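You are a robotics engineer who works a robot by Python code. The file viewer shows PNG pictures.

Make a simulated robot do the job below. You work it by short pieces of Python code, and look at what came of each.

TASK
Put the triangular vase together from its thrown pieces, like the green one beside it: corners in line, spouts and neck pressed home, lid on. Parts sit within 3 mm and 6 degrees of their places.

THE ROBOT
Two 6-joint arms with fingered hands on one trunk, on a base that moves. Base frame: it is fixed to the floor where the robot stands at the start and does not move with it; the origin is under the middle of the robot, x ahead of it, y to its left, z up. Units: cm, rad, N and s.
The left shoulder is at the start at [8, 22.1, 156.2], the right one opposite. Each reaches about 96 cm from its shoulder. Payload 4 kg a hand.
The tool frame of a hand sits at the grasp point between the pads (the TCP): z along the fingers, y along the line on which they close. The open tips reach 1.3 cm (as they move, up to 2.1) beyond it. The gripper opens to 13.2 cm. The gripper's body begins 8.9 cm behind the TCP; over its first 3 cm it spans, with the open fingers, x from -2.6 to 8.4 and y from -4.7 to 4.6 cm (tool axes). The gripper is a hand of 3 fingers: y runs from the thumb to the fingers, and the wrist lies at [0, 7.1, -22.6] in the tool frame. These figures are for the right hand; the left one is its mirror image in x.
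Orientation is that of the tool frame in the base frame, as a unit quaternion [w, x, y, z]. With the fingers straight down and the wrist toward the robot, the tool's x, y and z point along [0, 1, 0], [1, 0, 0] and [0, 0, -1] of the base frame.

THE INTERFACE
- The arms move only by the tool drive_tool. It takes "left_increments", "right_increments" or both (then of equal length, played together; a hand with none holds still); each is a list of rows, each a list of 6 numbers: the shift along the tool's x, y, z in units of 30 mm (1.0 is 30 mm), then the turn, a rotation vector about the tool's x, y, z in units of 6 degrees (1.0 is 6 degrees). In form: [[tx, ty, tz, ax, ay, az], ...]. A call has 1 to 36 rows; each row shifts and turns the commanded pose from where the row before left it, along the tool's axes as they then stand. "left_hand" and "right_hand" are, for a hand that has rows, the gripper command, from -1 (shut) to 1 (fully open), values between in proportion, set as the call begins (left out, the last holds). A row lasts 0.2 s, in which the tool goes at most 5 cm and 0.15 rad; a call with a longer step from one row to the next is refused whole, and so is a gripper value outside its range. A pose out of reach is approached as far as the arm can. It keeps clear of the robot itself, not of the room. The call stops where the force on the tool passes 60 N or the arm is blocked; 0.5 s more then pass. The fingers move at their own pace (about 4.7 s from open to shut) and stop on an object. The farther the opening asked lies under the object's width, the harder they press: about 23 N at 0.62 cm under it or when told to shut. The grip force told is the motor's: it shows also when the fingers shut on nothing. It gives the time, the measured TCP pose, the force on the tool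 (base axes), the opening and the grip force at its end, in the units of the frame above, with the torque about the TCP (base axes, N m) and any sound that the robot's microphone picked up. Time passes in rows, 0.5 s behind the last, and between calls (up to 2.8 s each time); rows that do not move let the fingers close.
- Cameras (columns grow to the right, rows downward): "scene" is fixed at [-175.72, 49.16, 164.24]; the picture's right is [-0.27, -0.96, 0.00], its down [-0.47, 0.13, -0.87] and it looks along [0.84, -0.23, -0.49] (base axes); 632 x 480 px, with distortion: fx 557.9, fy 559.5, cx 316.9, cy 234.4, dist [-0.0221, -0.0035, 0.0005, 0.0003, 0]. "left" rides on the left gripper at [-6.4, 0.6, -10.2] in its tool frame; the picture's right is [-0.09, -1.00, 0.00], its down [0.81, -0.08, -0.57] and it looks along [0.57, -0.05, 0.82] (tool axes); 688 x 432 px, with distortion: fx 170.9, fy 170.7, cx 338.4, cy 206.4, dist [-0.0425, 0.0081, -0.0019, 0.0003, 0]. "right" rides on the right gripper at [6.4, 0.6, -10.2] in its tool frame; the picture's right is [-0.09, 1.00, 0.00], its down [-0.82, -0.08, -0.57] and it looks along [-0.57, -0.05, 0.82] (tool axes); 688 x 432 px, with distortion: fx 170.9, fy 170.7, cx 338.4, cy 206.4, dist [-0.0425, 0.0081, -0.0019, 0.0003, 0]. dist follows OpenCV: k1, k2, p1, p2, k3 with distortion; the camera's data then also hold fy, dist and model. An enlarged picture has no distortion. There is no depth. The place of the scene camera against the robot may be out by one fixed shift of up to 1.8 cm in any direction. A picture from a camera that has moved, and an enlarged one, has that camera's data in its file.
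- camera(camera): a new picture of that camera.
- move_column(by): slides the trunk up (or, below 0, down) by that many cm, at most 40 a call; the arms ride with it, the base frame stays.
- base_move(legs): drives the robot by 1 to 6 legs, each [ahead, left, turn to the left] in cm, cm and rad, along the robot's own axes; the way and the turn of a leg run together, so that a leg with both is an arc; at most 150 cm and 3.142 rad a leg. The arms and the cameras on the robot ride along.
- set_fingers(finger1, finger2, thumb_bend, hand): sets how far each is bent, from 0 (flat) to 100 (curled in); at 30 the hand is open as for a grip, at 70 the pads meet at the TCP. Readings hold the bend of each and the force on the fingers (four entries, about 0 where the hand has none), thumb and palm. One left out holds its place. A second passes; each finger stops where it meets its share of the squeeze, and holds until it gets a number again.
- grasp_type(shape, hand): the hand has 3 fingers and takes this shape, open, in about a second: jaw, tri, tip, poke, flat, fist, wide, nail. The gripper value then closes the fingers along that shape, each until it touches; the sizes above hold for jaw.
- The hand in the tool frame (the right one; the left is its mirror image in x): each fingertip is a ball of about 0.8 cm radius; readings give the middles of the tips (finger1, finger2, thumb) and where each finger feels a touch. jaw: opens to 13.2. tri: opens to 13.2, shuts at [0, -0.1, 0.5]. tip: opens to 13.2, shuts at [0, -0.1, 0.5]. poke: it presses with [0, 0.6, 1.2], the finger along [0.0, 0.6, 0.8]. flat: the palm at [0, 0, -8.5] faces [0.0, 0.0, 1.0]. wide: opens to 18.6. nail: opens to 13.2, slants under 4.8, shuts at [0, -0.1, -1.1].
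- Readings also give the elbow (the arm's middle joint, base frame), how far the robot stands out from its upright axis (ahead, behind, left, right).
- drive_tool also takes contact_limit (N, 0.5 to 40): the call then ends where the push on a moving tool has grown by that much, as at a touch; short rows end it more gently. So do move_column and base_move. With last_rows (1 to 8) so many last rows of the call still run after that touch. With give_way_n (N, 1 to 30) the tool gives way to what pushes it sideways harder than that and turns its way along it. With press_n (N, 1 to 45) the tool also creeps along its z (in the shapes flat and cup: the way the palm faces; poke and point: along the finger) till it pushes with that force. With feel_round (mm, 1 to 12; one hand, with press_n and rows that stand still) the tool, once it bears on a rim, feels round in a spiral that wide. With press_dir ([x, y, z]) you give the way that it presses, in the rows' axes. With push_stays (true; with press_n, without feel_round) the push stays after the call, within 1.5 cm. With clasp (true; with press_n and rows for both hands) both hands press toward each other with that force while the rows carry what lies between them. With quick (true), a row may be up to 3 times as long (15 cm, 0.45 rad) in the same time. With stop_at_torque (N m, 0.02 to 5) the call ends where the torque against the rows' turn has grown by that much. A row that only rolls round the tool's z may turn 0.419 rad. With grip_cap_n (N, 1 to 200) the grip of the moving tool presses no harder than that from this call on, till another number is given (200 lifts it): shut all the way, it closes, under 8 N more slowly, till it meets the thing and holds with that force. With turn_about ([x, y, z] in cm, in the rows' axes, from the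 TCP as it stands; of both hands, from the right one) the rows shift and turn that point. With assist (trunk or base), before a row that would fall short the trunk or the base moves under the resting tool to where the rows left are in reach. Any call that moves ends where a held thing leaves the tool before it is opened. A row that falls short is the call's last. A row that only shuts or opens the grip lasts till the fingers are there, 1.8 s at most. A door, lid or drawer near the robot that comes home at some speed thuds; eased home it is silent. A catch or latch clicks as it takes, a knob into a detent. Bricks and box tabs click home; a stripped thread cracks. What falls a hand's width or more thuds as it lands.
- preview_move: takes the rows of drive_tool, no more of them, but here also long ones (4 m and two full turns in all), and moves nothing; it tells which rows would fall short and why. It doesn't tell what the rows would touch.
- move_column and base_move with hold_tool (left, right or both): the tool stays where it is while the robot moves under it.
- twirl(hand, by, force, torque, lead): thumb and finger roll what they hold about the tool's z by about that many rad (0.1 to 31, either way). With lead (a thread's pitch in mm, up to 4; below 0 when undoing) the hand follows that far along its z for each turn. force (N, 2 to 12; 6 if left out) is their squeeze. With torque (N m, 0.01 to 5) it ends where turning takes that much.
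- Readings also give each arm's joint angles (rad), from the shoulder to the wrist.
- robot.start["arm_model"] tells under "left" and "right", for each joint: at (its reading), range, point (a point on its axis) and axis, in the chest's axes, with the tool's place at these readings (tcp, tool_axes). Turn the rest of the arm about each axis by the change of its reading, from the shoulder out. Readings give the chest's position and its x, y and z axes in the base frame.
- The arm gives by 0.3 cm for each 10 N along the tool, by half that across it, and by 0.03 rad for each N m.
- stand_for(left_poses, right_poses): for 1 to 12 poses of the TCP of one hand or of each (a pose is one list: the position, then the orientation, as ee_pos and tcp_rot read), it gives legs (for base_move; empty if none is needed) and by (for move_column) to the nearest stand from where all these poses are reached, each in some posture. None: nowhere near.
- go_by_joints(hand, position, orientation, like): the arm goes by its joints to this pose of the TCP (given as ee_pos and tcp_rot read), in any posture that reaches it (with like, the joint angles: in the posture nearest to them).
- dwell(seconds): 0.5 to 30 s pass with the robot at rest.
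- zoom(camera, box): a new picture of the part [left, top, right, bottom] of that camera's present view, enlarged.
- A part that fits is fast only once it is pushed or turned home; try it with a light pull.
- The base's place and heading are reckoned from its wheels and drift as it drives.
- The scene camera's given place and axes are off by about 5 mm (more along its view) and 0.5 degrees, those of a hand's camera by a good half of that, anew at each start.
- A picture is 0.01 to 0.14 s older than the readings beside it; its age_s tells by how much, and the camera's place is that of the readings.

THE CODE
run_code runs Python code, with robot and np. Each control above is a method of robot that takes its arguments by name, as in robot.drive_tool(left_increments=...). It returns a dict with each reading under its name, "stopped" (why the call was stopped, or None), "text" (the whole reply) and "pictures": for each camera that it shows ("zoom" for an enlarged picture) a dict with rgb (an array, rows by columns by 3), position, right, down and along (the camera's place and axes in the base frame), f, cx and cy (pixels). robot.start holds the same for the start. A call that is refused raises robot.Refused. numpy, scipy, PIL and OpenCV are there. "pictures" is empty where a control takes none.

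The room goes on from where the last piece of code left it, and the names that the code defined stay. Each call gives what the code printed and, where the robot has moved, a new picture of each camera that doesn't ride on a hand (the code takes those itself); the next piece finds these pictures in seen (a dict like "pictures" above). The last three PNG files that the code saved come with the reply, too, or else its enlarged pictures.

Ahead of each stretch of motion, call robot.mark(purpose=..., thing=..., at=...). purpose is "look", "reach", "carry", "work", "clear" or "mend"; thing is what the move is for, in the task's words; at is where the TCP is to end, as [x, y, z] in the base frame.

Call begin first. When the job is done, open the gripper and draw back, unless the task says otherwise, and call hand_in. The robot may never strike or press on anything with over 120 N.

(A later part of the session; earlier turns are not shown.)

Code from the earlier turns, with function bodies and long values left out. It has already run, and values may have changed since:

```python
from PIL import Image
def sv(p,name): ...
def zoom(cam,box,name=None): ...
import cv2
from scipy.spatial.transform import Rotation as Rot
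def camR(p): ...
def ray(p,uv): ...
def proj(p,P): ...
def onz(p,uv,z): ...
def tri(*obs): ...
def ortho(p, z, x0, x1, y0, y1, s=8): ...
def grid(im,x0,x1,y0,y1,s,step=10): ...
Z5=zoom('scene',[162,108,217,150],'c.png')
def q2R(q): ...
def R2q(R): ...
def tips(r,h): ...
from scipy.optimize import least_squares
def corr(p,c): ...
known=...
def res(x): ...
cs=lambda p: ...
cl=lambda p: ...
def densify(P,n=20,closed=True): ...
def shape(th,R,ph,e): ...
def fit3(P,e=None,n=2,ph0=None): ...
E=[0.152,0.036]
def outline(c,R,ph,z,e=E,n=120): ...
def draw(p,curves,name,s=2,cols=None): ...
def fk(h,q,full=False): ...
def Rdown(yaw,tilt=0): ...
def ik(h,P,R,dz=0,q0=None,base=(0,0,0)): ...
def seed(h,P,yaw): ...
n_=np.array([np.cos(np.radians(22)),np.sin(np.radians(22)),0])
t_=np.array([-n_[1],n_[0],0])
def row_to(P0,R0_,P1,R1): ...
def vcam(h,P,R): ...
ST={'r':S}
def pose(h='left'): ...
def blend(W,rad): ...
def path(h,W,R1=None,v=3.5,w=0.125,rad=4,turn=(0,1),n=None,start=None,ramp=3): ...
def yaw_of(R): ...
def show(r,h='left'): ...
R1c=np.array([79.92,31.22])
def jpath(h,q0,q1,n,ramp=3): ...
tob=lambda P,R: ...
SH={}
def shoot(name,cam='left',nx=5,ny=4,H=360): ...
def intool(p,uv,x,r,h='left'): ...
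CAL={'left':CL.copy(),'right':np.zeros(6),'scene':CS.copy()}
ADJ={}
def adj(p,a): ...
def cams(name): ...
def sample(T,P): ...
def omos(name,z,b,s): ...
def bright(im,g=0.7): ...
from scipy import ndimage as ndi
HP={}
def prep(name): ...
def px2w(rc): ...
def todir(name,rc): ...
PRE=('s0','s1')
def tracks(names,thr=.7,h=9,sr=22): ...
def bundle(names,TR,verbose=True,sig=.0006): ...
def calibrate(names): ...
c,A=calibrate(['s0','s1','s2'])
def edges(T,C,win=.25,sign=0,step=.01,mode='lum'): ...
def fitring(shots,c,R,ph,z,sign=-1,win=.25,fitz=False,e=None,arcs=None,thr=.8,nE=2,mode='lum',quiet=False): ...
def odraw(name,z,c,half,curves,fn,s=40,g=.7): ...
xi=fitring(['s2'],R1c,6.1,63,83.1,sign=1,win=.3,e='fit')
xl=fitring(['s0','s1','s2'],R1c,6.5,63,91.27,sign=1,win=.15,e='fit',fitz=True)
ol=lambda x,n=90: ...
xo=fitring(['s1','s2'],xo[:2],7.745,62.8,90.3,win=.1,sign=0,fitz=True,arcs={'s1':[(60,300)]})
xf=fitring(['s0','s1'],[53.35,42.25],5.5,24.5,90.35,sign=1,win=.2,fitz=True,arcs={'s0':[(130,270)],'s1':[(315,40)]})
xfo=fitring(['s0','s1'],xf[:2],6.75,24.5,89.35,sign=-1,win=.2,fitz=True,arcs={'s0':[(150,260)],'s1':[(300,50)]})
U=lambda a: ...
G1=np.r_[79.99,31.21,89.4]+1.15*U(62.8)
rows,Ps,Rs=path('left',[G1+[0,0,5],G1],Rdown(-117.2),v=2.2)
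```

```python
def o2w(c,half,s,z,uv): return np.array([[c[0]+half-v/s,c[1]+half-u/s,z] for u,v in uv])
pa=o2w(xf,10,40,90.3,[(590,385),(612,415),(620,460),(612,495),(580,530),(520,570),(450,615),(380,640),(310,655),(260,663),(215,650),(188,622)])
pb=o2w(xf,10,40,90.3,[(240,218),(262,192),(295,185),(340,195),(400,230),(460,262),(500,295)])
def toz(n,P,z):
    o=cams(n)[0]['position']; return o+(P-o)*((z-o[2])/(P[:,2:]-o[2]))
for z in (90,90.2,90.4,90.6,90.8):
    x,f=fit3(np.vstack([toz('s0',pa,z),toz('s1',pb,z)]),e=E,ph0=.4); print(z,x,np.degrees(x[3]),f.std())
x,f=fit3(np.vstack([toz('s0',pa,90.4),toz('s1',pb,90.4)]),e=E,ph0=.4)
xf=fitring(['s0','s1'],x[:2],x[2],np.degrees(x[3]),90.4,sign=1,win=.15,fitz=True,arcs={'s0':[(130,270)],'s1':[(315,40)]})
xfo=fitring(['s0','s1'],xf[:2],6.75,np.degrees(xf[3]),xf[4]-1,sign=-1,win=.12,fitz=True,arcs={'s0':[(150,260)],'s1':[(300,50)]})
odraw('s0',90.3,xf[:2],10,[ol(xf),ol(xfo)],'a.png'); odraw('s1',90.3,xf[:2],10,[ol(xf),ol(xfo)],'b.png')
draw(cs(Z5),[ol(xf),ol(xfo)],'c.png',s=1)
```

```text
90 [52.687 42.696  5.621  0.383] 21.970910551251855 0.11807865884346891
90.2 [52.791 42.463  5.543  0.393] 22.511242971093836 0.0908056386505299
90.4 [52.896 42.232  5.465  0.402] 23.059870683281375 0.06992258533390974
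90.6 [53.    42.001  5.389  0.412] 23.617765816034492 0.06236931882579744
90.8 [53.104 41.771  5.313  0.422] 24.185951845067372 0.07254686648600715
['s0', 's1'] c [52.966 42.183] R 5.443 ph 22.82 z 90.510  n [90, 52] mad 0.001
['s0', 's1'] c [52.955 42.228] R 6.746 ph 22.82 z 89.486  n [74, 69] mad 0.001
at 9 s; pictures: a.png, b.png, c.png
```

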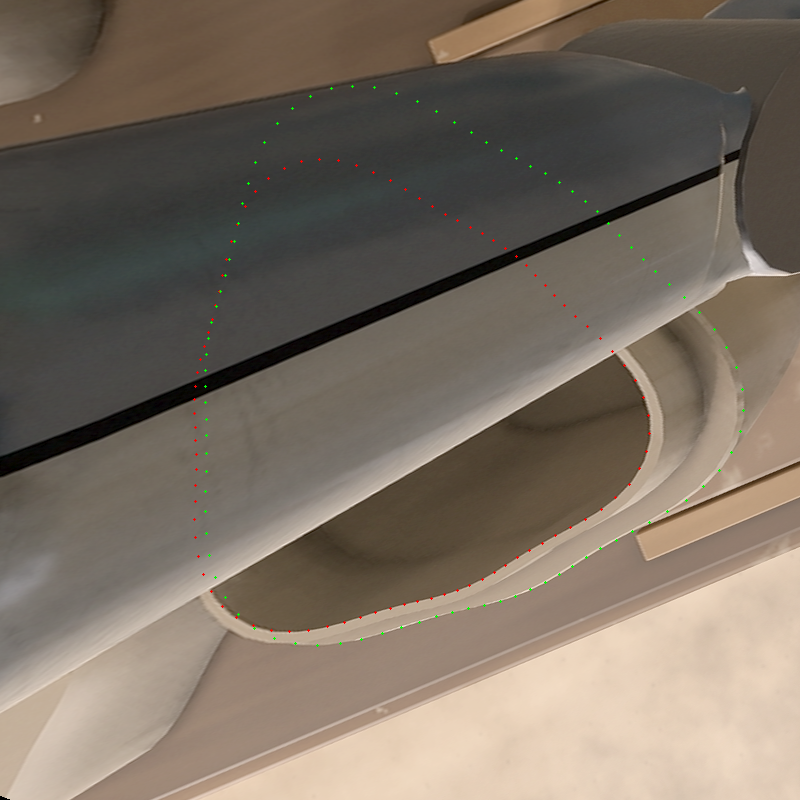

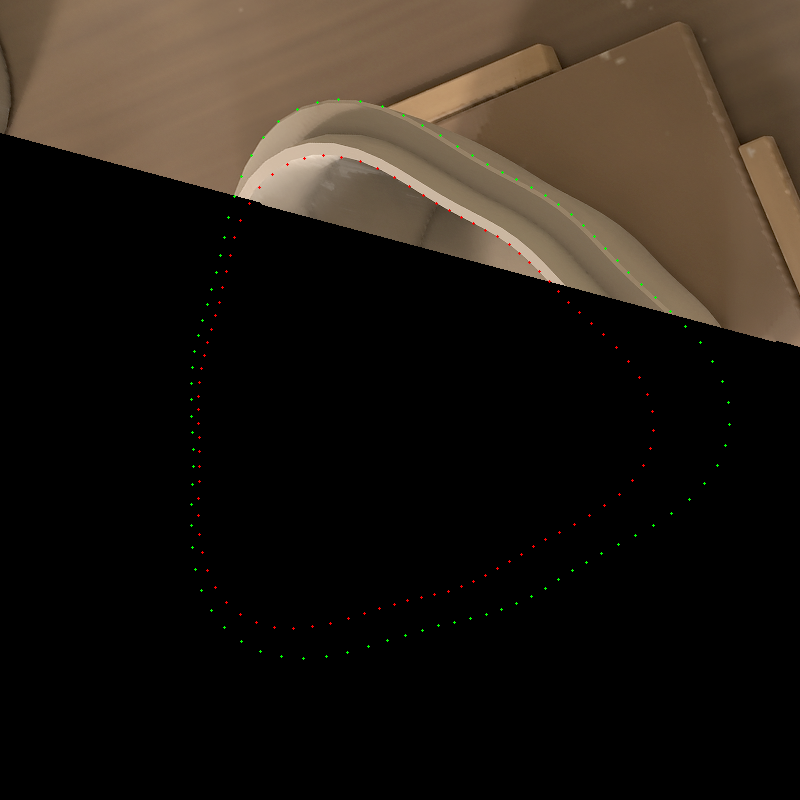

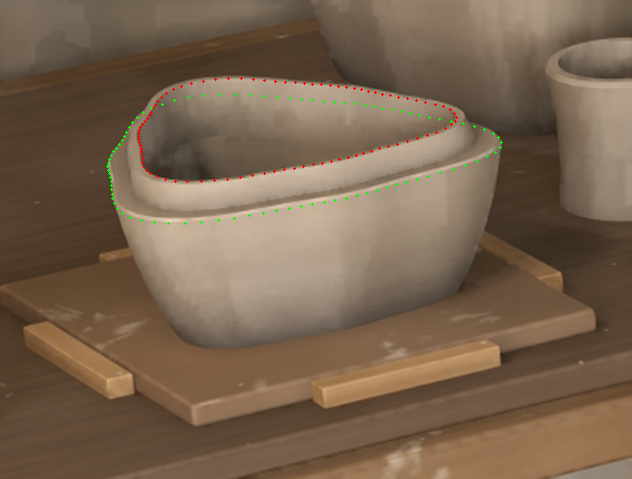

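```python
FOOT=np.array([52.96,42.20]); FPH=22.82
r=show(robot.drive_tool(left_increments=rows+[[0]*6]*2)); print(G1)
shoot('s3'); sv(SH['s3']['full'],'a.png')
x3=fitring(['s3'],[80,31.21],6.477,62.8,91.27,sign=1,win=.15)
zoom('scene',[170,60,250,121],'b.png');
```

```text
t 11.2 stop None | pos [80.67, 32.28, 89.43] yaw -117.18 z [ 0. -0. -1.] | F [0.4, -0.5, 0.0] T [0.0, 0.01, 0.0] | gap 18.61 grip 0.1 [0.1, 0.1, 0.1, 0.1, 0.1, 0.1]
   tips [[-1.2, 10.2, -1.21], [1.16, 10.14, -1.2], [0.03, -10.34, -1.36]] q [-0.059, 0.651, 0.0, 0.527, -0.77, -1.08, -1.527] chest [11.99, 14.66, 156.2]
    {'left_mean force': [0.2, 0.1, -0.33], 'right_mean force': [0.05, -0.13, 0.05], "left joints allow a turn about the tool's z of": [1.047, 0.0]}
[80.516 32.233 89.4  ]
['s3'] c [80.051 30.973] R 6.626 ph 62.76 z 91.270  n [155] mad 0.002
at 11 s; pictures: scene, a.png, b.png
```

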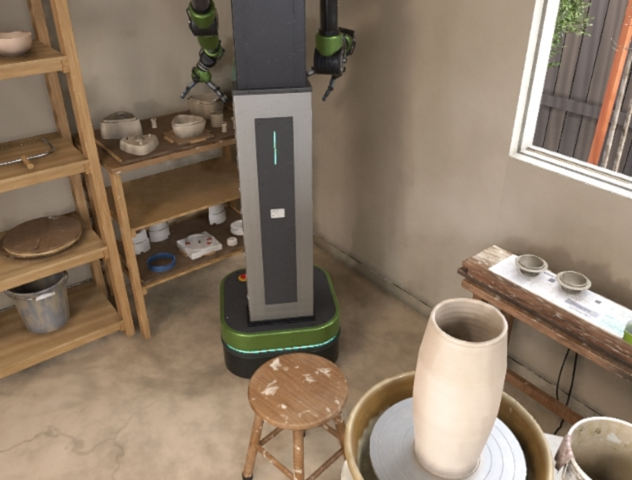

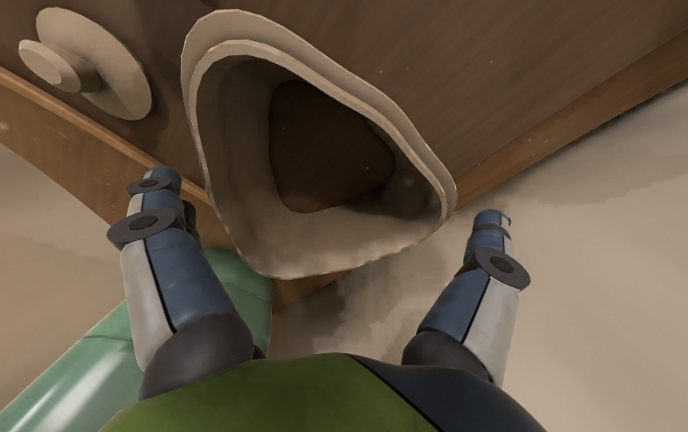

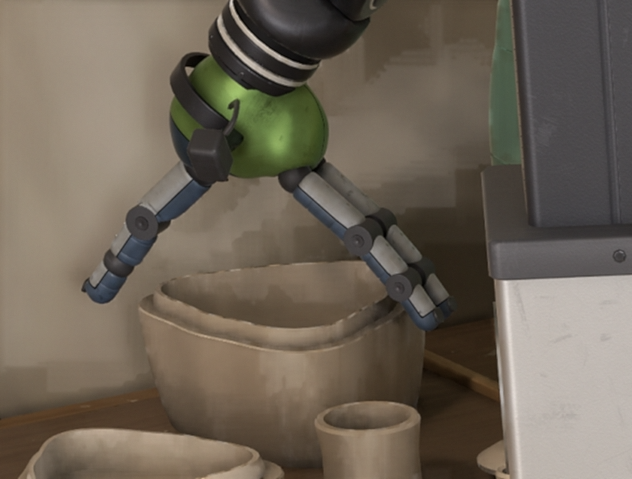

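```python
c,A=calibrate(['s0','s1','s2','s3']); CAL['left']=c; ADJ.update(A)
xo=fitring(['s2','s3'],[80,31.21],7.75,62.8,90.28,win=.15,fitz=True,arcs={'s3':[(60,230)]})
xi=fitring(['s2','s3'],[80,31.21],6.04,62.8,83.1,sign=1,win=.15,fitz=True,arcs={'s3':[(200,60)]})
xf=fitring(['s0','s1'],xf[:2],xf[2],22.8,xf[4],sign=1,win=.15,fitz=True,arcs={'s0':[(130,270)],'s1':[(315,40)]})
r=show(robot.drive_tool(left_increments=[[0]*6]*4,left_hand=-1,grip_cap_n=18))
print(r['text'][:900])
```

```text
cal [0.011 0.031 0.233] [ 0.983 -0.939 -1.153] sd [0.038 0.041 0.077] [1.066 1.574 3.039] drift [ 0.175  0.134 -0.001] n 114 [ 82 100  96  32] med mrad 0.09
s0 [-0.002  0.009 -0.022] [-0.687  0.787  0.173]
s1 [ 0.003 -0.008 -0.003] [ 0.42  -0.337 -0.383]
s2 [-0.019 -0.055  0.029] [-1.368  0.335 -0.496]
s3 [ 0.018  0.054 -0.005] [-0.047 -0.226  0.495]
[81.78 82.22 82.22 82.22 82.23 82.23 82.24 82.24 82.25 82.25 82.25 82.25 82.25 82.25 82.26 82.26 82.26 82.26 82.26 82.27 82.27 82.27 82.27 82.28 82.28 82.28
 82.28 82.28 82.28 82.28 82.28 82.28 82.28 82.28 82.28 82.28 82.28 82.28 82.29 82.29 82.29 82.29 82.29 82.29 82.29 82.29 82.29 82.29 82.29 82.29 82.29 82.29
 82.3  82.3  82.3  82.3  82.3  82.3  82.3  82.3  82.3  82.3  82.3  82.3  82.3  82.3  82.3  82.3  82.31 82.31 82.31 82.31 82.31 82.31 82.31 82.32 82.32 82.36
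 82.38 82.54 83.07 83.41 83.42 83.42 83.43 83.43 83.44 83.44 83.44 83.44 83.44 83.44 83.45 83.45 83.45 83.45 83.45 83.45 83.45 83.45 83.45 83.46 83.46 83.46
 83.47 83.47 83.49 83.52 83.54 83.6  83.66 84.36 84.82 84.9 ]
board [83.453  1.575 -3.166]
['s2', 's3'] c [79.966 31.14 ] R 7.645 ph 62.77 z 90.556  n [237, 112] mad 0.009
['s2', 's3'] c [79.946 31.139] R 5.946 ph 62.71 z 83.521  n [239, 115] mad 0.009
['s0', 's1'] c [53.112 42.306] R 5.452 ph 22.78 z 90.505  n [90, 19] mad 0.002
t 13.2 stop None | pos [80.67, 32.16, 89.41] yaw -117.29 z [ 0.     0.002 -1.   ] | F [-0.1, -0.8, 2.4] T [0.0, 0.0, -0.06] | gap 16.32 grip 18.1 [8.6, 8.1, 0.0, 0.0, 15.6, 0.1]
   tips [[-1.23, 8.8, -0.42], [1.16, 8.61, -0.35], [0.03, -8.7, -0.46]] q [-0.061, 0.649, 0.0, 0.532, -0.77, -1.082, -1.531] chest [11.97, 14.63, 156.21]
    {'left_mean force': [-0.06, -0.35, 1.18], 'left_touch': [[-1.14, 8.12, -0.89], [1.06, 8.02, -0.92], [-0.24, -7.84, -0.95]], 'right_mean force': [0.06, 0.01, 0.06], "left joints allow a turn about the tool's z of": [1.047, 0.0]}
time: 13.2
left_ee_pos: [80.67, 32.16, 89.41]
left_tcp_rot: [-0.001, 0.972, -0.236, 0.0]
left_ft_force: [-0.1, -0.8, 2.4]
left_mean force: [-0.06, -0.35, 1.18]
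left_torque: [0.0, 0.0, -0.06]
left_finger_gap: 16.32
left_gripper_force: 18.1
left_shape: wide
left_bend: [18.0, 18.0, 32.0]
left_finger forces: [8.6, 8.1, 0.0, 0.0, 15.6, 0.1]
left_fingertips: [[-1.23, 8.8, -0.42], [1.16, 8.61, -0.35], [0.03, -8.7, -0.46]]
left_touch: [[-1.14, 8.12, -0.89], [1.06, 8.02, -0.92], [-0.24, -7.84, -0.95]]
left_joint angles: [-0.061, 0.649, 0.0, 0.532, -0.77, -1.082, -1.531]
left_elbow: [47.35, 31.4, 128.44]
right_ee_pos: [51.76, -11.95, 99.82]
right_tcp_rot: [0.078, -0.05, 0.912, 0.401]
right_ft_force: [0.1, 0.3, 0.2]
right_mean force: [0.06, 0.01, 0.06]
right_torque: [-0.01, -0.02, 0.02]
right_finger_gap: 13.19
right_gripper_force: 0.1
right_shape: jaw
right_bend: [30.0, 30.0, 30.0]
right_finger for
at 13 s; pictures: scene
```

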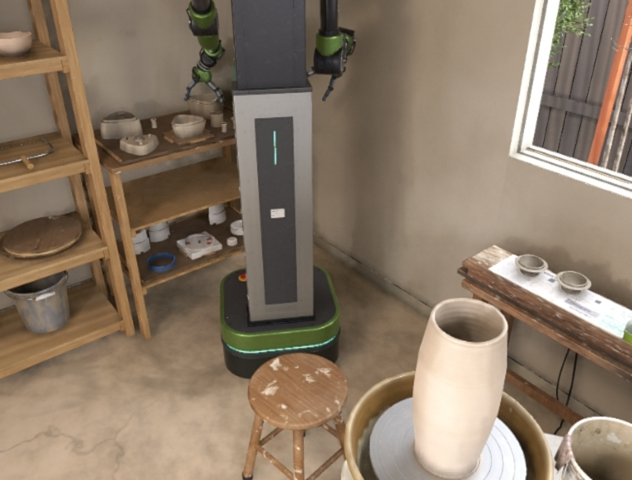

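```python
G0=zoom('left',[160,0,480,290])
robot.mark(purpose='carry',thing='belly ring onto the foot of the vase',at=[54.0,42.7,95.8])
P,R=pose()
rows,Ps,Rs=path('left',[P+[0,0,1.5]],v=.6,ramp=2)
r=show(robot.drive_tool(left_increments=rows+[[0]*6]*2))
G1p=zoom('left',[160,0,480,290])
Image.fromarray(bright(np.dstack([G0['rgb'][...,1],G1p['rgb'][...,1],G1p['rgb'][...,1]]))).save('a.png')
```

```text
t 14.8 stop None | pos [80.58, 32.14, 91.18] yaw -117.29 z [ 0.009  0.01  -1.   ] | F [-1.3, -4.1, 5.4] T [0.45, -0.16, -0.02] | gap 13.35 grip 17.9 [10.1, 9.5, 0.0, 0.1, 16.4, 0.1]
   tips [[-1.22, 7.9, 0.31], [1.16, 7.84, 0.34], [0.0, -7.76, 0.22]] q [-0.066, 0.6, 0.0, 0.672, -0.754, -1.152, -1.588] chest [11.92, 14.6, 156.24]
    {'left_mean force': [-0.16, -3.4, 4.55], 'left_touch': [[-1.11, 7.15, -0.21], [1.07, 7.0, -0.22], [-0.24, -7.23, 0.32]], 'right_mean force': [0.05, -0.07, 0.12], "left joints allow a turn about the tool's z of": [1.047, -0.175]}
at 15 s; pictures: scene, a.png
```

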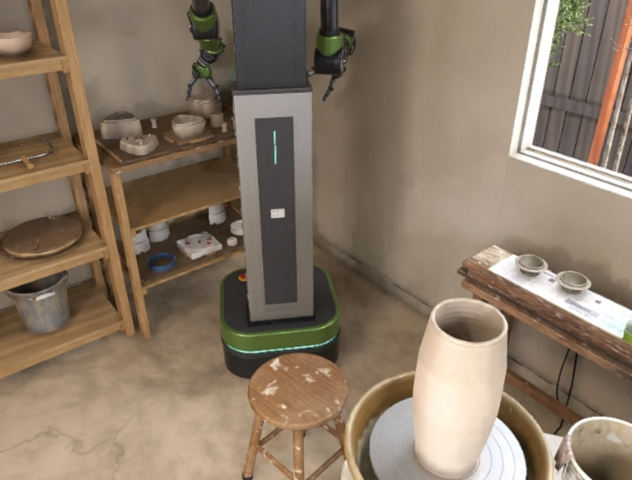

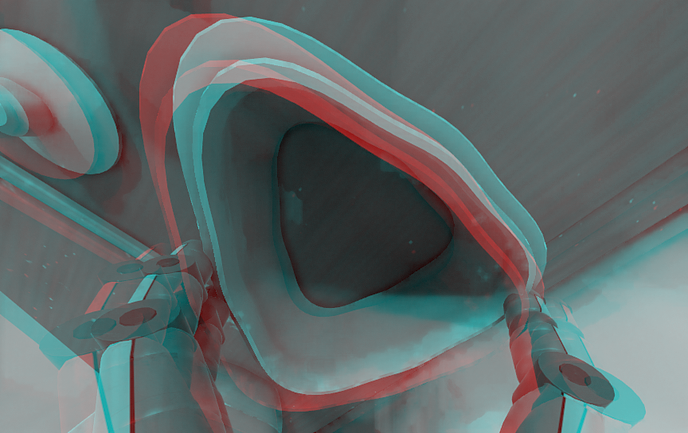

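```python
shoot('s4'); sv(SH['s4']['full'],'a.png')
zoom('scene',[172,70,244,124],'b.png'); zoom('right',[345,150,450,230],'c.png');
print(r['text'][:700])
```

```text
time: 14.8
left_ee_pos: [80.58, 32.14, 91.18]
left_tcp_rot: [-0.006, 0.972, -0.236, 0.003]
left_ft_force: [-1.3, -4.1, 5.4]
left_mean force: [-0.16, -3.4, 4.55]
left_torque: [0.45, -0.16, -0.02]
left_finger_gap: 13.35
left_gripper_force: 17.9
left_shape: wide
left_bend: [26.0, 28.0, 31.0]
left_finger forces: [10.1, 9.5, 0.0, 0.1, 16.4, 0.1]
left_fingertips: [[-1.22, 7.9, 0.31], [1.16, 7.84, 0.34], [0.0, -7.76, 0.22]]
left_touch: [[-1.11, 7.15, -0.21], [1.07, 7.0, -0.22], [-0.24, -7.23, 0.32]]
left_joint angles: [-0.066, 0.6, 0.0, 0.672, -0.754, -1.152, -1.588]
left_elbow: [45.93, 31.28, 127.21]
right_ee_pos: [51.68, -12.04, 99.78]
right_tcp_rot: [0.078, -0.05, 0.912, 0.401]
right_ft_force: [
at 15 s; pictures: a.png, b.png, c.png
```

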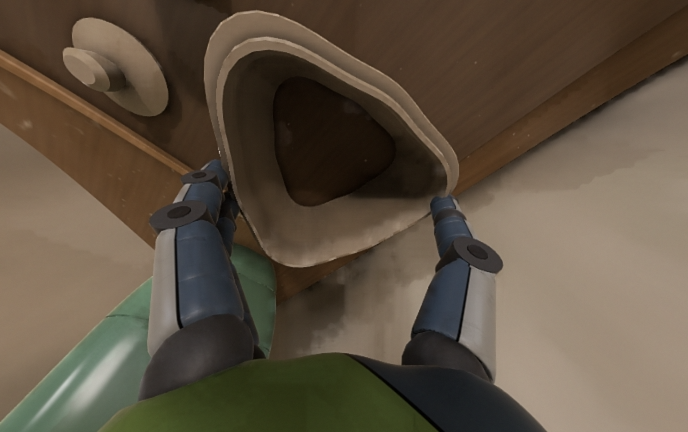

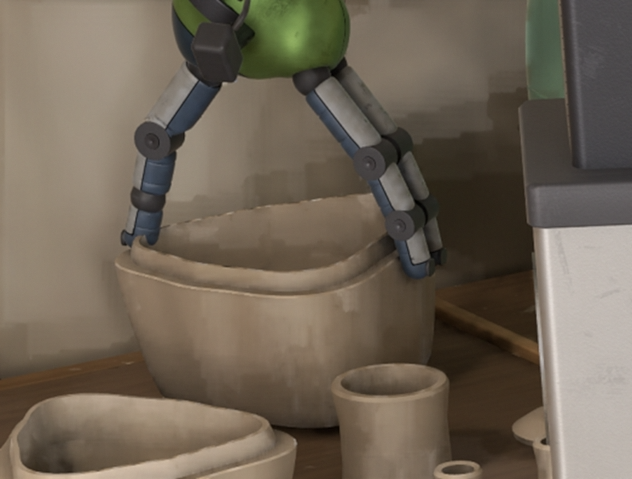

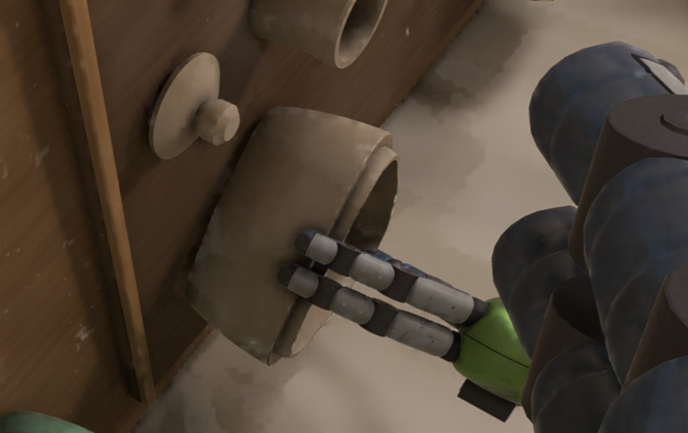

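```python
import inspect
def bundle(names,TR,verbose=True,sig=.0006,plane=None):
    def unpack(x):
        c=x[:6]; dr=x[6:9]; A={}
        for i,n in enumerate(names):
            a=x[9+6*i:15+6*i].copy()
            if n in PRE:
                p=SH[n]['tiles'][0]['position']; a[:3]+=[dr[0]-dr[2]*(p[1]-14),dr[1]+dr[2]*(p[0]-12),0]; a[5]+=dr[2]
            A[n]=a
        return c,A
    Mk=np.array([[n in t for n in names] for t in TR]); D=np.array([[t.get(n,[0,0,1.]) for n in names] for t in TR])
    def geo(x):
        c,A=unpack(x); C=[adj(corr({k:v for k,v in SH[n]['tiles'][0].items() if k!='rgb'},c),A[n]) for n in names]
        O=np.array([k['position'] for k in C]); Rm=np.array([camR(k) for k in C]); d=np.einsum('nij,tnj->tni',Rm,D)
        M=(np.eye(3)-d[...,None]*d[...,None,:])*Mk[...,None,None]
        Z=np.diag([0,0,1e-5]); w=np.ones(Mk.shape)
        for it in range(2):
            Mw=M*w[...,None,None]
            X=np.linalg.solve(Mw.sum(1)+Z,(np.einsum('tnij,nj->ti',Mw,O)+Z@[0,0,83])[...,None])[...,0]
            V=X[:,None]-O; L=np.linalg.norm(V,axis=2); w=(30/L)**2
        return X,np.einsum('tnij,tnj->tni',M,V/L[...,None])
    def f(x):
        X,e=geo(x); e=e[Mk]/sig; nn=np.linalg.norm(e,axis=1,keepdims=True); e=e*np.sqrt(np.log1p(nn**2/2)*2/np.maximum(nn**2,1e-12))
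        kn=[np.cross(P-o,d)/0.1 for c,p,uv,P in known if c=='l' for o,d in [ray(corr(p,x[:6]),uv)]]
        pl=[] if plane is None else np.r_[(X[plane,2]-X[plane,2].mean())/.04,(X[plane,2].mean()-83.12)/.04]
        return np.r_[e.ravel(),np.ravel(kn),pl,x[:3]/.2,x[3:6]/.004,x[6:9]/[.3,.3,.005],(x[9:].reshape(-1,6)/[.05,.05,.05,.001,.001,.001]).ravel()]
    s=least_squares(f,np.r_[CAL['left'],np.zeros(3+6*len(names))],x_scale='jac'); X,e=geo(s.x)
    sd=np.sqrt(np.diag(np.linalg.inv(s.jac.T@s.jac)))
    en=np.linalg.norm(e,axis=2)
    if verbose:
        print('cal',s.x[:3],s.x[3:6]*1000,'sd',sd[:3],sd[3:6]*1000,'drift',s.x[6:9],'n',len(TR),Mk.sum(0),'med mrad',(1000*np.median(en[Mk])).round(3))
        for i,n in enumerate(names): print(n,s.x[9+6*i:12+6*i],s.x[12+6*i:15+6*i]*1000)
    return (*unpack(s.x),X,en.max(1))
def calibrate(names):
    for n in names:
        if n not in HP: prep(n)
    TR=tracks(names); c,A,X,en=bundle(names,TR,False,.001)
    k=(en<.002)&(X[:,2]>80.5)&(X[:,2]<85); TR=[t for t,kk in zip(TR,k) if kk]; X=X[k]
    on=(X@n_>56)&(X@n_<93)&(X@t_>-11)&(X@t_<48)&(abs(X[:,2]-83.2)<.6); z0=np.median(X[on,2]); g=on&(abs(X[:,2]-z0)<.12)
    c,A,X,en=bundle(names,TR,plane=g); print('board',X[g,2].mean().round(3),X[g,2].std().round(3),g.sum(),'free',z0.round(2))
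    CAL['left']=c; ADJ.update(A)
calibrate(['s0','s1','s2','s3'])
xo=fitring(['s2','s3'],[80,31.21],7.75,62.8,90.28,win=.15,fitz=True,arcs={'s3':[(60,230)]})
xi=fitring(['s2','s3'],[80,31.21],6.04,62.8,83.1,sign=1,win=.15,fitz=True,arcs={'s3':[(200,60)]})
xf=fitring(['s0','s1'],FOOT,5.443,22.8,90.51,sign=1,win=.15,fitz=True,arcs={'s0':[(130,270)],'s1':[(315,40)]})
robot.mark(purpose='mend',thing='belly ring: set it flat after the thumb slipped',at=[80.3,31.6,90.7])
r=show(robot.drive_tool(left_increments=[[0,0,0,.14,0,0]]*4,turn_about=[0,-6.6,8.1]))
gv=lambda gap,full=18.6:2*gap/full-1
r=show(robot.drive_tool(left_increments=[[0]*6]*2,left_hand=gv(16.5)))
shoot('s5'); sv(SH['s5']['full'],'a.png'); zoom('scene',[172,70,244,124],'b.png');
```

```text
cal [ 0.007 -0.062  0.28 ] [ 0.383 -0.408 -1.33 ] sd [0.045 0.035 0.075] [1.024 1.524 2.652] drift [ 0.047  0.041 -0.002] n 114 [ 82 100  96  32] med mrad 0.086
s0 [-0.007 -0.002 -0.023] [-0.273 -0.136  0.153]
s1 [0.009 0.003 0.01 ] [ 0.918 -0.283 -0.191]
s2 [-0.032 -0.083  0.059] [-0.547  0.407 -0.369]
s3 [ 0.03   0.082 -0.084] [-0.201 -0.192  0.404]
board 83.145 0.014 26 free 83.42
['s2', 's3'] c [79.989 31.134] R 7.723 ph 62.79 z 90.288  n [237, 112] mad 0.002
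['s2', 's3'] c [79.975 31.133] R 6.004 ph 62.76 z 83.185  n [239, 111] mad 0.010
['s0', 's1'] c [53.067 42.079] R 5.434 ph 22.84 z 90.495  n [90, 51] mad 0.001
t 16.0 stop None | pos [80.46, 31.71, 90.89] yaw -117.42 z [ 0.037  0.061 -0.997] | F [2.0, -3.8, 4.3] T [0.33, -0.11, -0.06] | gap 13.34 grip 18.0 [9.8, 9.5, 0.1, 0.1, 17.2, 0.1]
   tips [[-1.22, 7.9, 0.31], [1.26, 7.74, 0.33], [0.0, -7.76, 0.22]] q [-0.094, 0.588, 0.0, 0.667, -0.82, -1.157, -1.529] chest [12.0, 14.53, 156.2]
    {'left_touch': [[-1.11, 7.14, -0.2], [1.01, 7.01, -0.14], [-0.22, -7.21, 0.2]], "left joints allow a turn about the tool's z of": [1.047, -0.175]}
t 18.3 stop None | pos [80.46, 31.76, 90.86] yaw -117.54 z [ 0.035  0.068 -0.997] | F [-0.6, -0.1, -0.4] T [0.03, -0.02, 0.01] | gap 16.52 grip 0.1 [0.0, 0.0, 0.0, 0.0, 0.1, 0.0]
   tips [[-1.13, 9.02, -0.59], [1.23, 9.08, -0.52], [-0.01, -9.18, -0.69]] q [-0.098, 0.592, 0.0, 0.661, -0.827, -1.159, -1.525] chest [12.08, 14.71, 156.11]
    {'left_mean force': [-0.28, -0.2, 0.36], 'right_mean force': [-0.27, -0.11, -0.13], "left joints allow a turn about the tool's z of": [1.047, -0.175]}
at 18 s; pictures: scene, a.png, b.png
```

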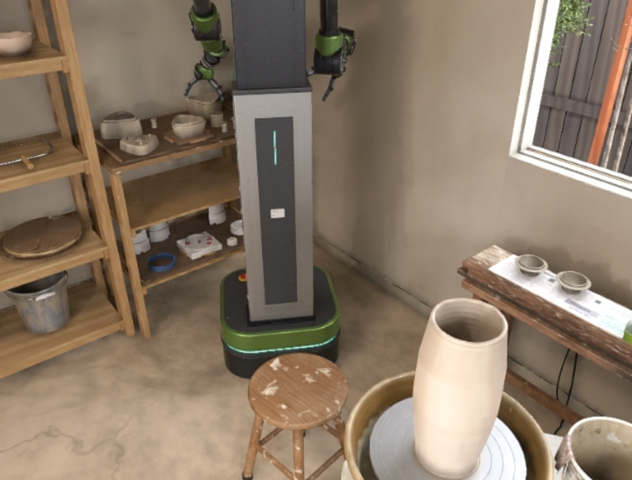

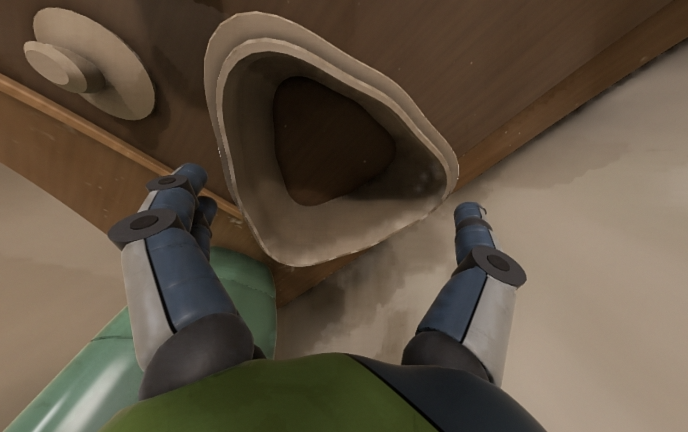

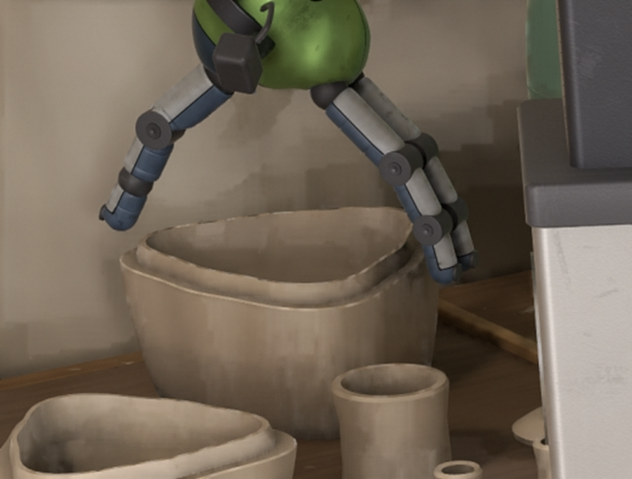

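```python
calibrate(['s0','s1','s2','s3','s5'])
xo=fitring(['s5'],[80,31.15],7.73,62.8,90.29,win=.3,arcs={'s5':[(60,230)]})
xi=fitring(['s5'],xo[:2],6.02,np.degrees(xo[3]),83.15,sign=1,win=.25,arcs={'s5':[(200,60)]})
ph=np.degrees(xo[3]); c1=(xo[:2]+xi[:2])/2-ADJ['s5'][:2]
GI=np.r_[c1,89.85]+1.0*U(ph); print(GI,ph)
robot.mark(purpose='mend',thing='belly ring: take it from inside',at=[float(v) for v in GI])
rows,Ps,Rs=path('left',[np.r_[GI[:2],94.3]],Rdown(ph-180),n=3,ramp=1)
r=show(robot.drive_tool(left_increments=rows+[[0]*6]*6,left_hand=gv(8.0)))
zoom('scene',[172,60,254,122],'b.png'); sv(robot.camera(camera='left')['pictures']['left'],'a.png')
```

```text
cal [ 0.006 -0.062  0.28 ] [ 0.466 -0.492 -1.226] sd [0.044 0.035 0.071] [0.971 1.486 2.578] drift [ 0.076  0.05  -0.001] n 123 [ 79 101 104  40  35] med mrad 0.083
s0 [-0.007 -0.003 -0.02 ] [-0.291 -0.181  0.171]
s1 [0.01  0.004 0.012] [ 0.89  -0.484 -0.204]
s2 [-0.003 -0.072  0.061] [-0.568  0.121 -0.338]
s3 [ 0.064  0.089 -0.083] [-0.102 -0.359  0.549]
s5 [-0.062 -0.018 -0.011] [ 0.019  0.647 -0.157]
board 83.147 0.013 26 free 83.39
['s5'] c [79.948 31.311] R 7.779 ph 62.51 z 90.290  n [74] mad 0.021
['s5'] c [79.721 31.616] R 6.155 ph 66.45 z 83.150  n [90] mad 0.011
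[80.358 32.369 89.85 ] 62.509381761224276
t 20.6 stop None | pos [80.23, 32.55, 94.15] yaw -116.96 z [-0.008 -0.017 -1.   ] | F [0.3, 0.4, 0.2] T [0.0, -0.03, -0.07] | gap 8.02 grip 0.0 [0.0, 0.0, 0.0, 0.0, 0.0, 0.0]
   tips [[-1.24, 4.82, 0.51], [1.26, 4.67, 0.47], [0.06, -4.87, 0.44]] q [-0.051, 0.536, 0.0, 0.88, -0.682, -1.257, -1.71] chest [12.07, 14.73, 156.11]
    {'left_mean force': [-0.27, -0.03, 0.14], 'right_mean force': [0.18, -0.12, 0.12], "left joints allow a turn about the tool's z of": [1.047, -0.524]}
at 21 s; pictures: scene, b.png, a.png
```

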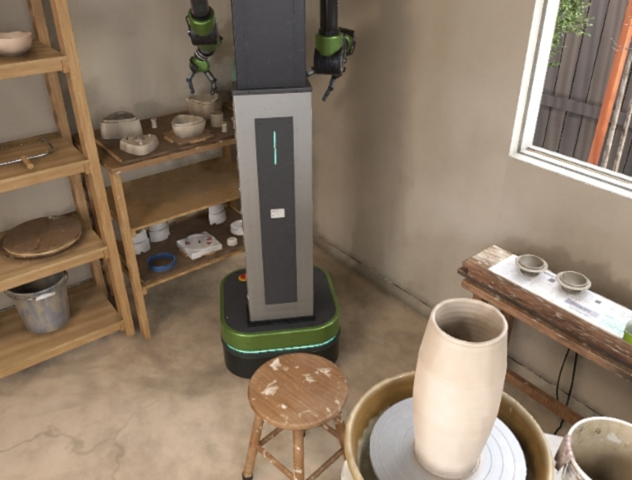

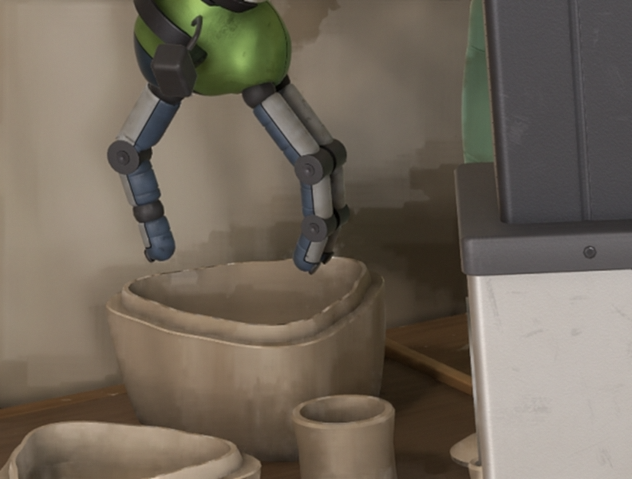

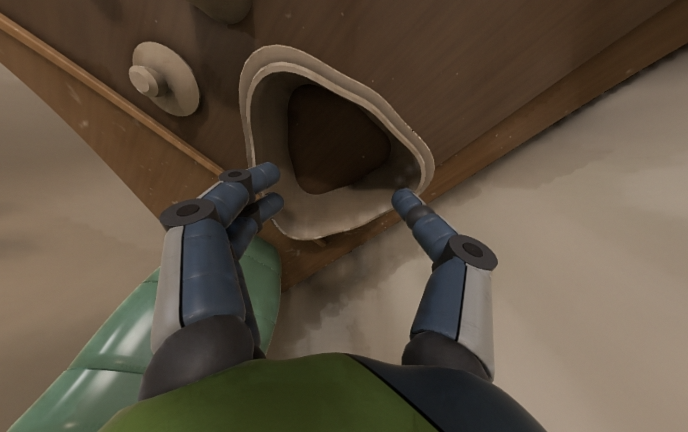

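```python
r=show(robot.set_fingers(finger1=43,finger2=43,thumb_bend=43,hand='left'))
shoot('s6')
xi=fitring(['s6'],[80.0,31.25],6.02,62.8,83.15,sign=1,win=.3,arcs={'s6':[(220,120)]})
xo=fitring(['s6'],xi[:2],7.73,62.8,90.29,win=.3,arcs={'s6':[(60,230)]})
odraw('s6',90.3,xi[:2],11,[ol(xo),ol(xi)],'a.png')
Zs=zoom('scene',[172,60,254,122],'b.png')
```

```text
t 21.5 stop None | pos [80.22, 32.55, 94.14] yaw -116.96 z [-0.01  -0.016 -1.   ] | F [-1.0, -1.0, 0.1] T [0.01, 0.05, -0.05] | gap 9.17 grip 0.1 [0.1, 0.0, 0.1, 0.0, 0.0, 0.0]
   tips [[-1.17, 5.18, 0.48], [1.22, 5.19, 0.53], [0.02, -5.4, 0.41]] q [-0.051, 0.536, 0.0, 0.88, -0.682, -1.257, -1.71] chest [12.07, 14.73, 156.11]
    {'left_mean force': [-0.15, 0.16, -0.09], 'right_mean force': [0.13, -0.11, 0.14]}
['s6'] c [79.692 31.676] R 6.031 ph 66.67 z 83.150  n [140] mad 0.008
['s6'] c [79.715 31.734] R 7.675 ph 66.94 z 90.290  n [114] mad 0.000
at 22 s; pictures: scene, a.png, b.png
```

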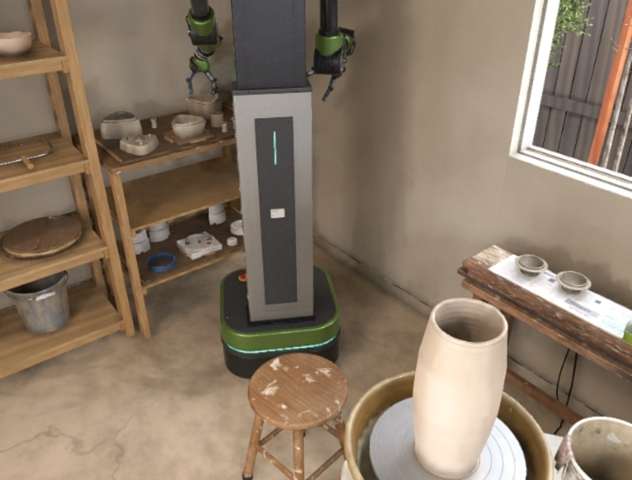

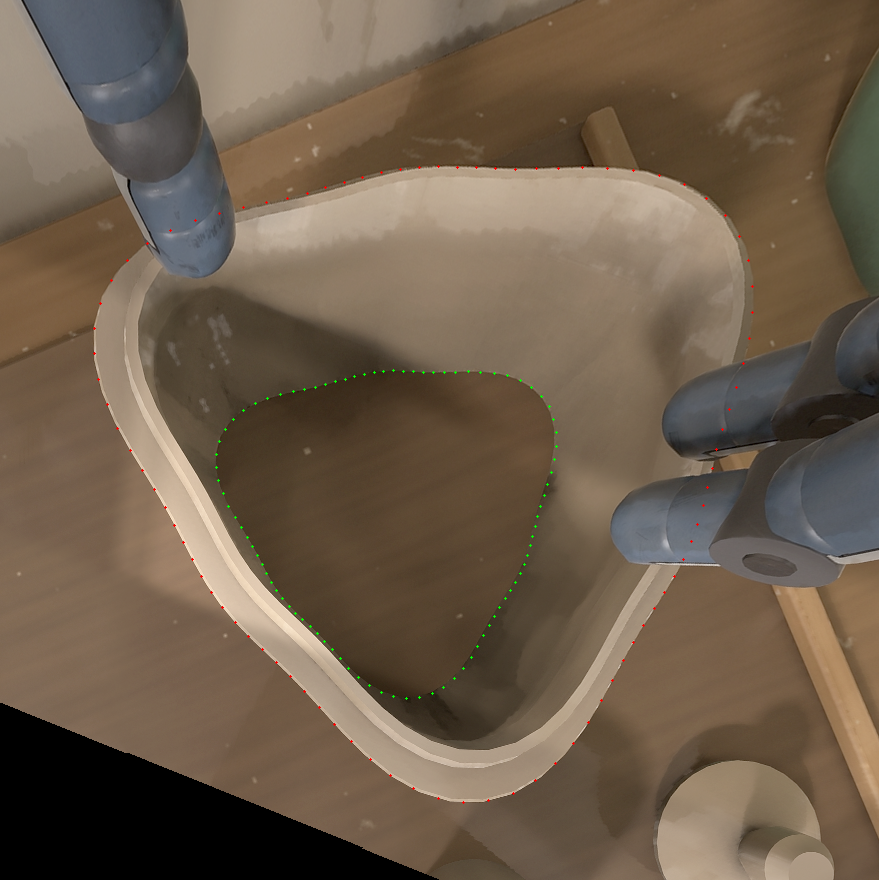

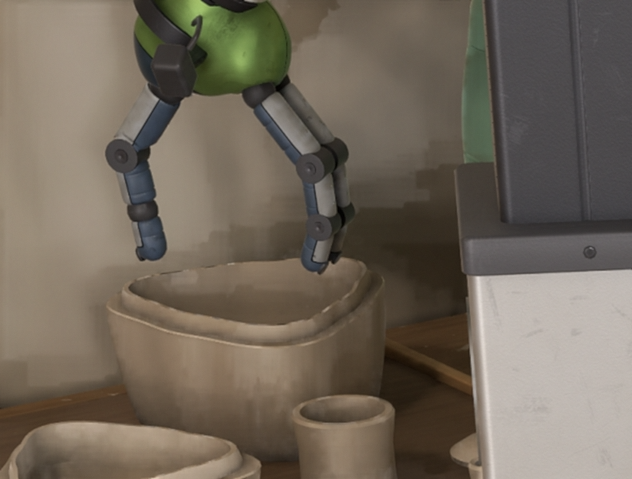

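```python
Zs2=zoom('scene',[183,62,227,100],'a.png')
r=ST['r']; cZ=cs(Zs)
print(proj(cZ,tips(r,'left')))
for uv,x in (((309,167),-2.35),((321,228),-2.2),((314,260),-1.2),((121,156),-1.15),((142,211),0),((153,248),0)): print(intool(cZ,uv,x,r))
def toolview(name,x,b=(-10,10,-9,4),s=45):
    r=SH[name]['r']; P=np.array(r['left_ee_pos']); R=q2R(r['left_tcp_rot'])
    Z,Y=np.meshgrid(np.arange(b[2],b[3],1/s),np.arange(b[0],b[1],1/s),indexing='ij')
    T=[corr(t,CAL['left']) for t in SH[name]['tiles']]
    im=bright(np.clip(sample(T,P+np.stack([np.full(Y.shape,x),Y,Z],-1)@R.T),0,255).astype(np.uint8)).copy()
    for y in range(b[0],b[1]):
        for z in range(b[2],b[3]): cv2.circle(im,(int((y-b[0])*s),int((z-b[2])*s)),1+(y%5==0 and z%5==0),(255,255,0),-1)
    return im
Image.fromarray(toolview('s6',0)).save('b.png'); Image.fromarray(toolview('s0',0)).save('c.png')
```

```text
[[311.774 255.748]
 [326.566 245.638]
 [150.754 242.744]]
[-2.35   6.115 -5.04 ]
[-2.2    6.374 -1.471]
[-1.2    5.302  0.719]
[-1.15  -6.018 -4.991]
[ 0.    -5.682 -1.474]
[ 0.    -5.292  0.715]
at 22 s; pictures: a.png, b.png, c.png
```

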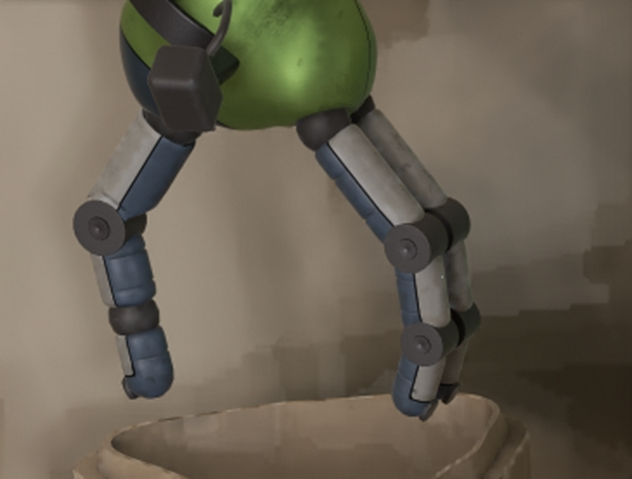

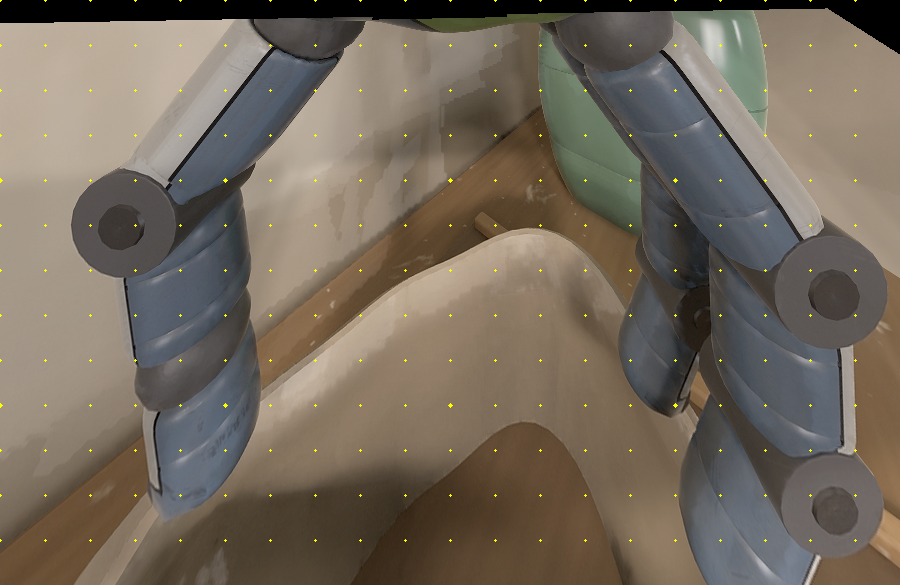

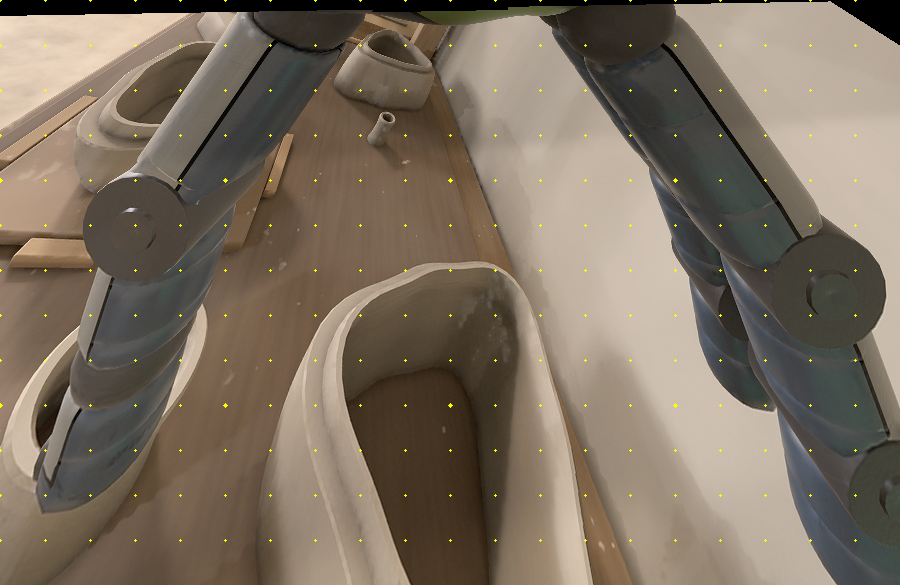

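```python
CMD={}
def sync(): CMD['p']=pose()
def go(rows,**k):
    P,R=CMD['p']
    for w in rows: P=P+R@np.array(w[:3])*3; R=R@Rot.from_rotvec(np.radians(np.array(w[3:])*6)).as_matrix()
    r=show(robot.drive_tool(left_increments=rows,**k)); CMD['p']=(P,R)
    Pm,Rm=pose(); print('   meas-cmd',Pm-P,Rot.from_matrix(Rm@R.T).as_rotvec())
    if r['stopped']: sync()
    return r
def cpath(W,R1=None,**k): return path('left',W,R1,start=CMD['p'],**k)[0]
def pv(rows):
    t=robot.preview_move(left_increments=rows)['text'].split('left fingertips')[0].strip(); print(len(rows),t); return t.startswith('every')
ZR=[[0.]*6]
sync()
ph=66.8; GI=np.r_[79.70,31.70,88.5]+1.02*U(ph)
rows=cpath([GI+[0,0,3.5],GI],Rdown(ph-180),v=1.2,turn=(0,.5),ramp=2)
if pv(rows):
    r=go(rows,left_hand=gv(6.8))
    sv(robot.camera(camera='left')['pictures']['left'],'a.png')
    if np.linalg.norm(r['left_ft_force'])<4:
        r=go(ZR*2,left_hand=gv(10.0))
        sv(robot.camera(camera='left')['pictures']['left'],'b.png'); zoom('scene',[172,70,244,124],'c.png')
```

```text
7 every row is in reach
t 23.8 stop None | pos [80.31, 32.69, 88.34] yaw -113.20 z [ 0. -0. -1.] | F [0.4, -1.5, 0.8] T [-0.02, 0.02, 0.01] | gap 6.75 grip 0.0 [0.1, 0.0, 0.1, 0.1, 0.2, 0.1]
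   tips [[-1.25, 4.23, 0.47], [1.19, 4.28, 0.49], [0.05, -4.37, 0.31]] q [-0.058, 0.717, 0.0, 0.365, -0.803, -1.056, -1.4] chest [12.08, 14.72, 156.11]
    {"left joints allow a turn about the tool's z of": [1.047, 0.0]}
   meas-cmd [ 0.208  0.052 -0.16 ] [ 0. -0. -0.]
t 25.7 stop None | pos [80.09, 32.65, 88.25] yaw -113.07 z [ 0.003  0.005 -1.   ] | F [-0.7, -1.1, -0.5] T [0.08, -0.03, 0.08] | gap 9.28 grip 0.0 [27.2, 26.0, 0.0, 0.0, 53.9, 0.0]
   tips [[-1.21, 4.94, 0.71], [1.26, 5.01, 0.72], [-0.03, -4.92, 0.63]] q [-0.059, 0.712, 0.0, 0.374, -0.805, -1.061, -1.4] chest [12.1, 14.71, 156.11]
    {'left_mean force': [-0.35, -0.56, -0.13], 'left_touch': [[-1.32, 6.68, -2.69], [1.31, 6.54, -2.75], [0.23, -6.45, -2.94]], 'right_mean force': [-0.14, -0.19, -0.01], "left joints allow a turn about the tool's z of": [1.047, 0.0]}
   meas-cmd [-0.012  0.012 -0.25 ] [ 0.005 -0.003  0.002]
at 26 s; pictures: scene, a.png, b.png, c.png
```

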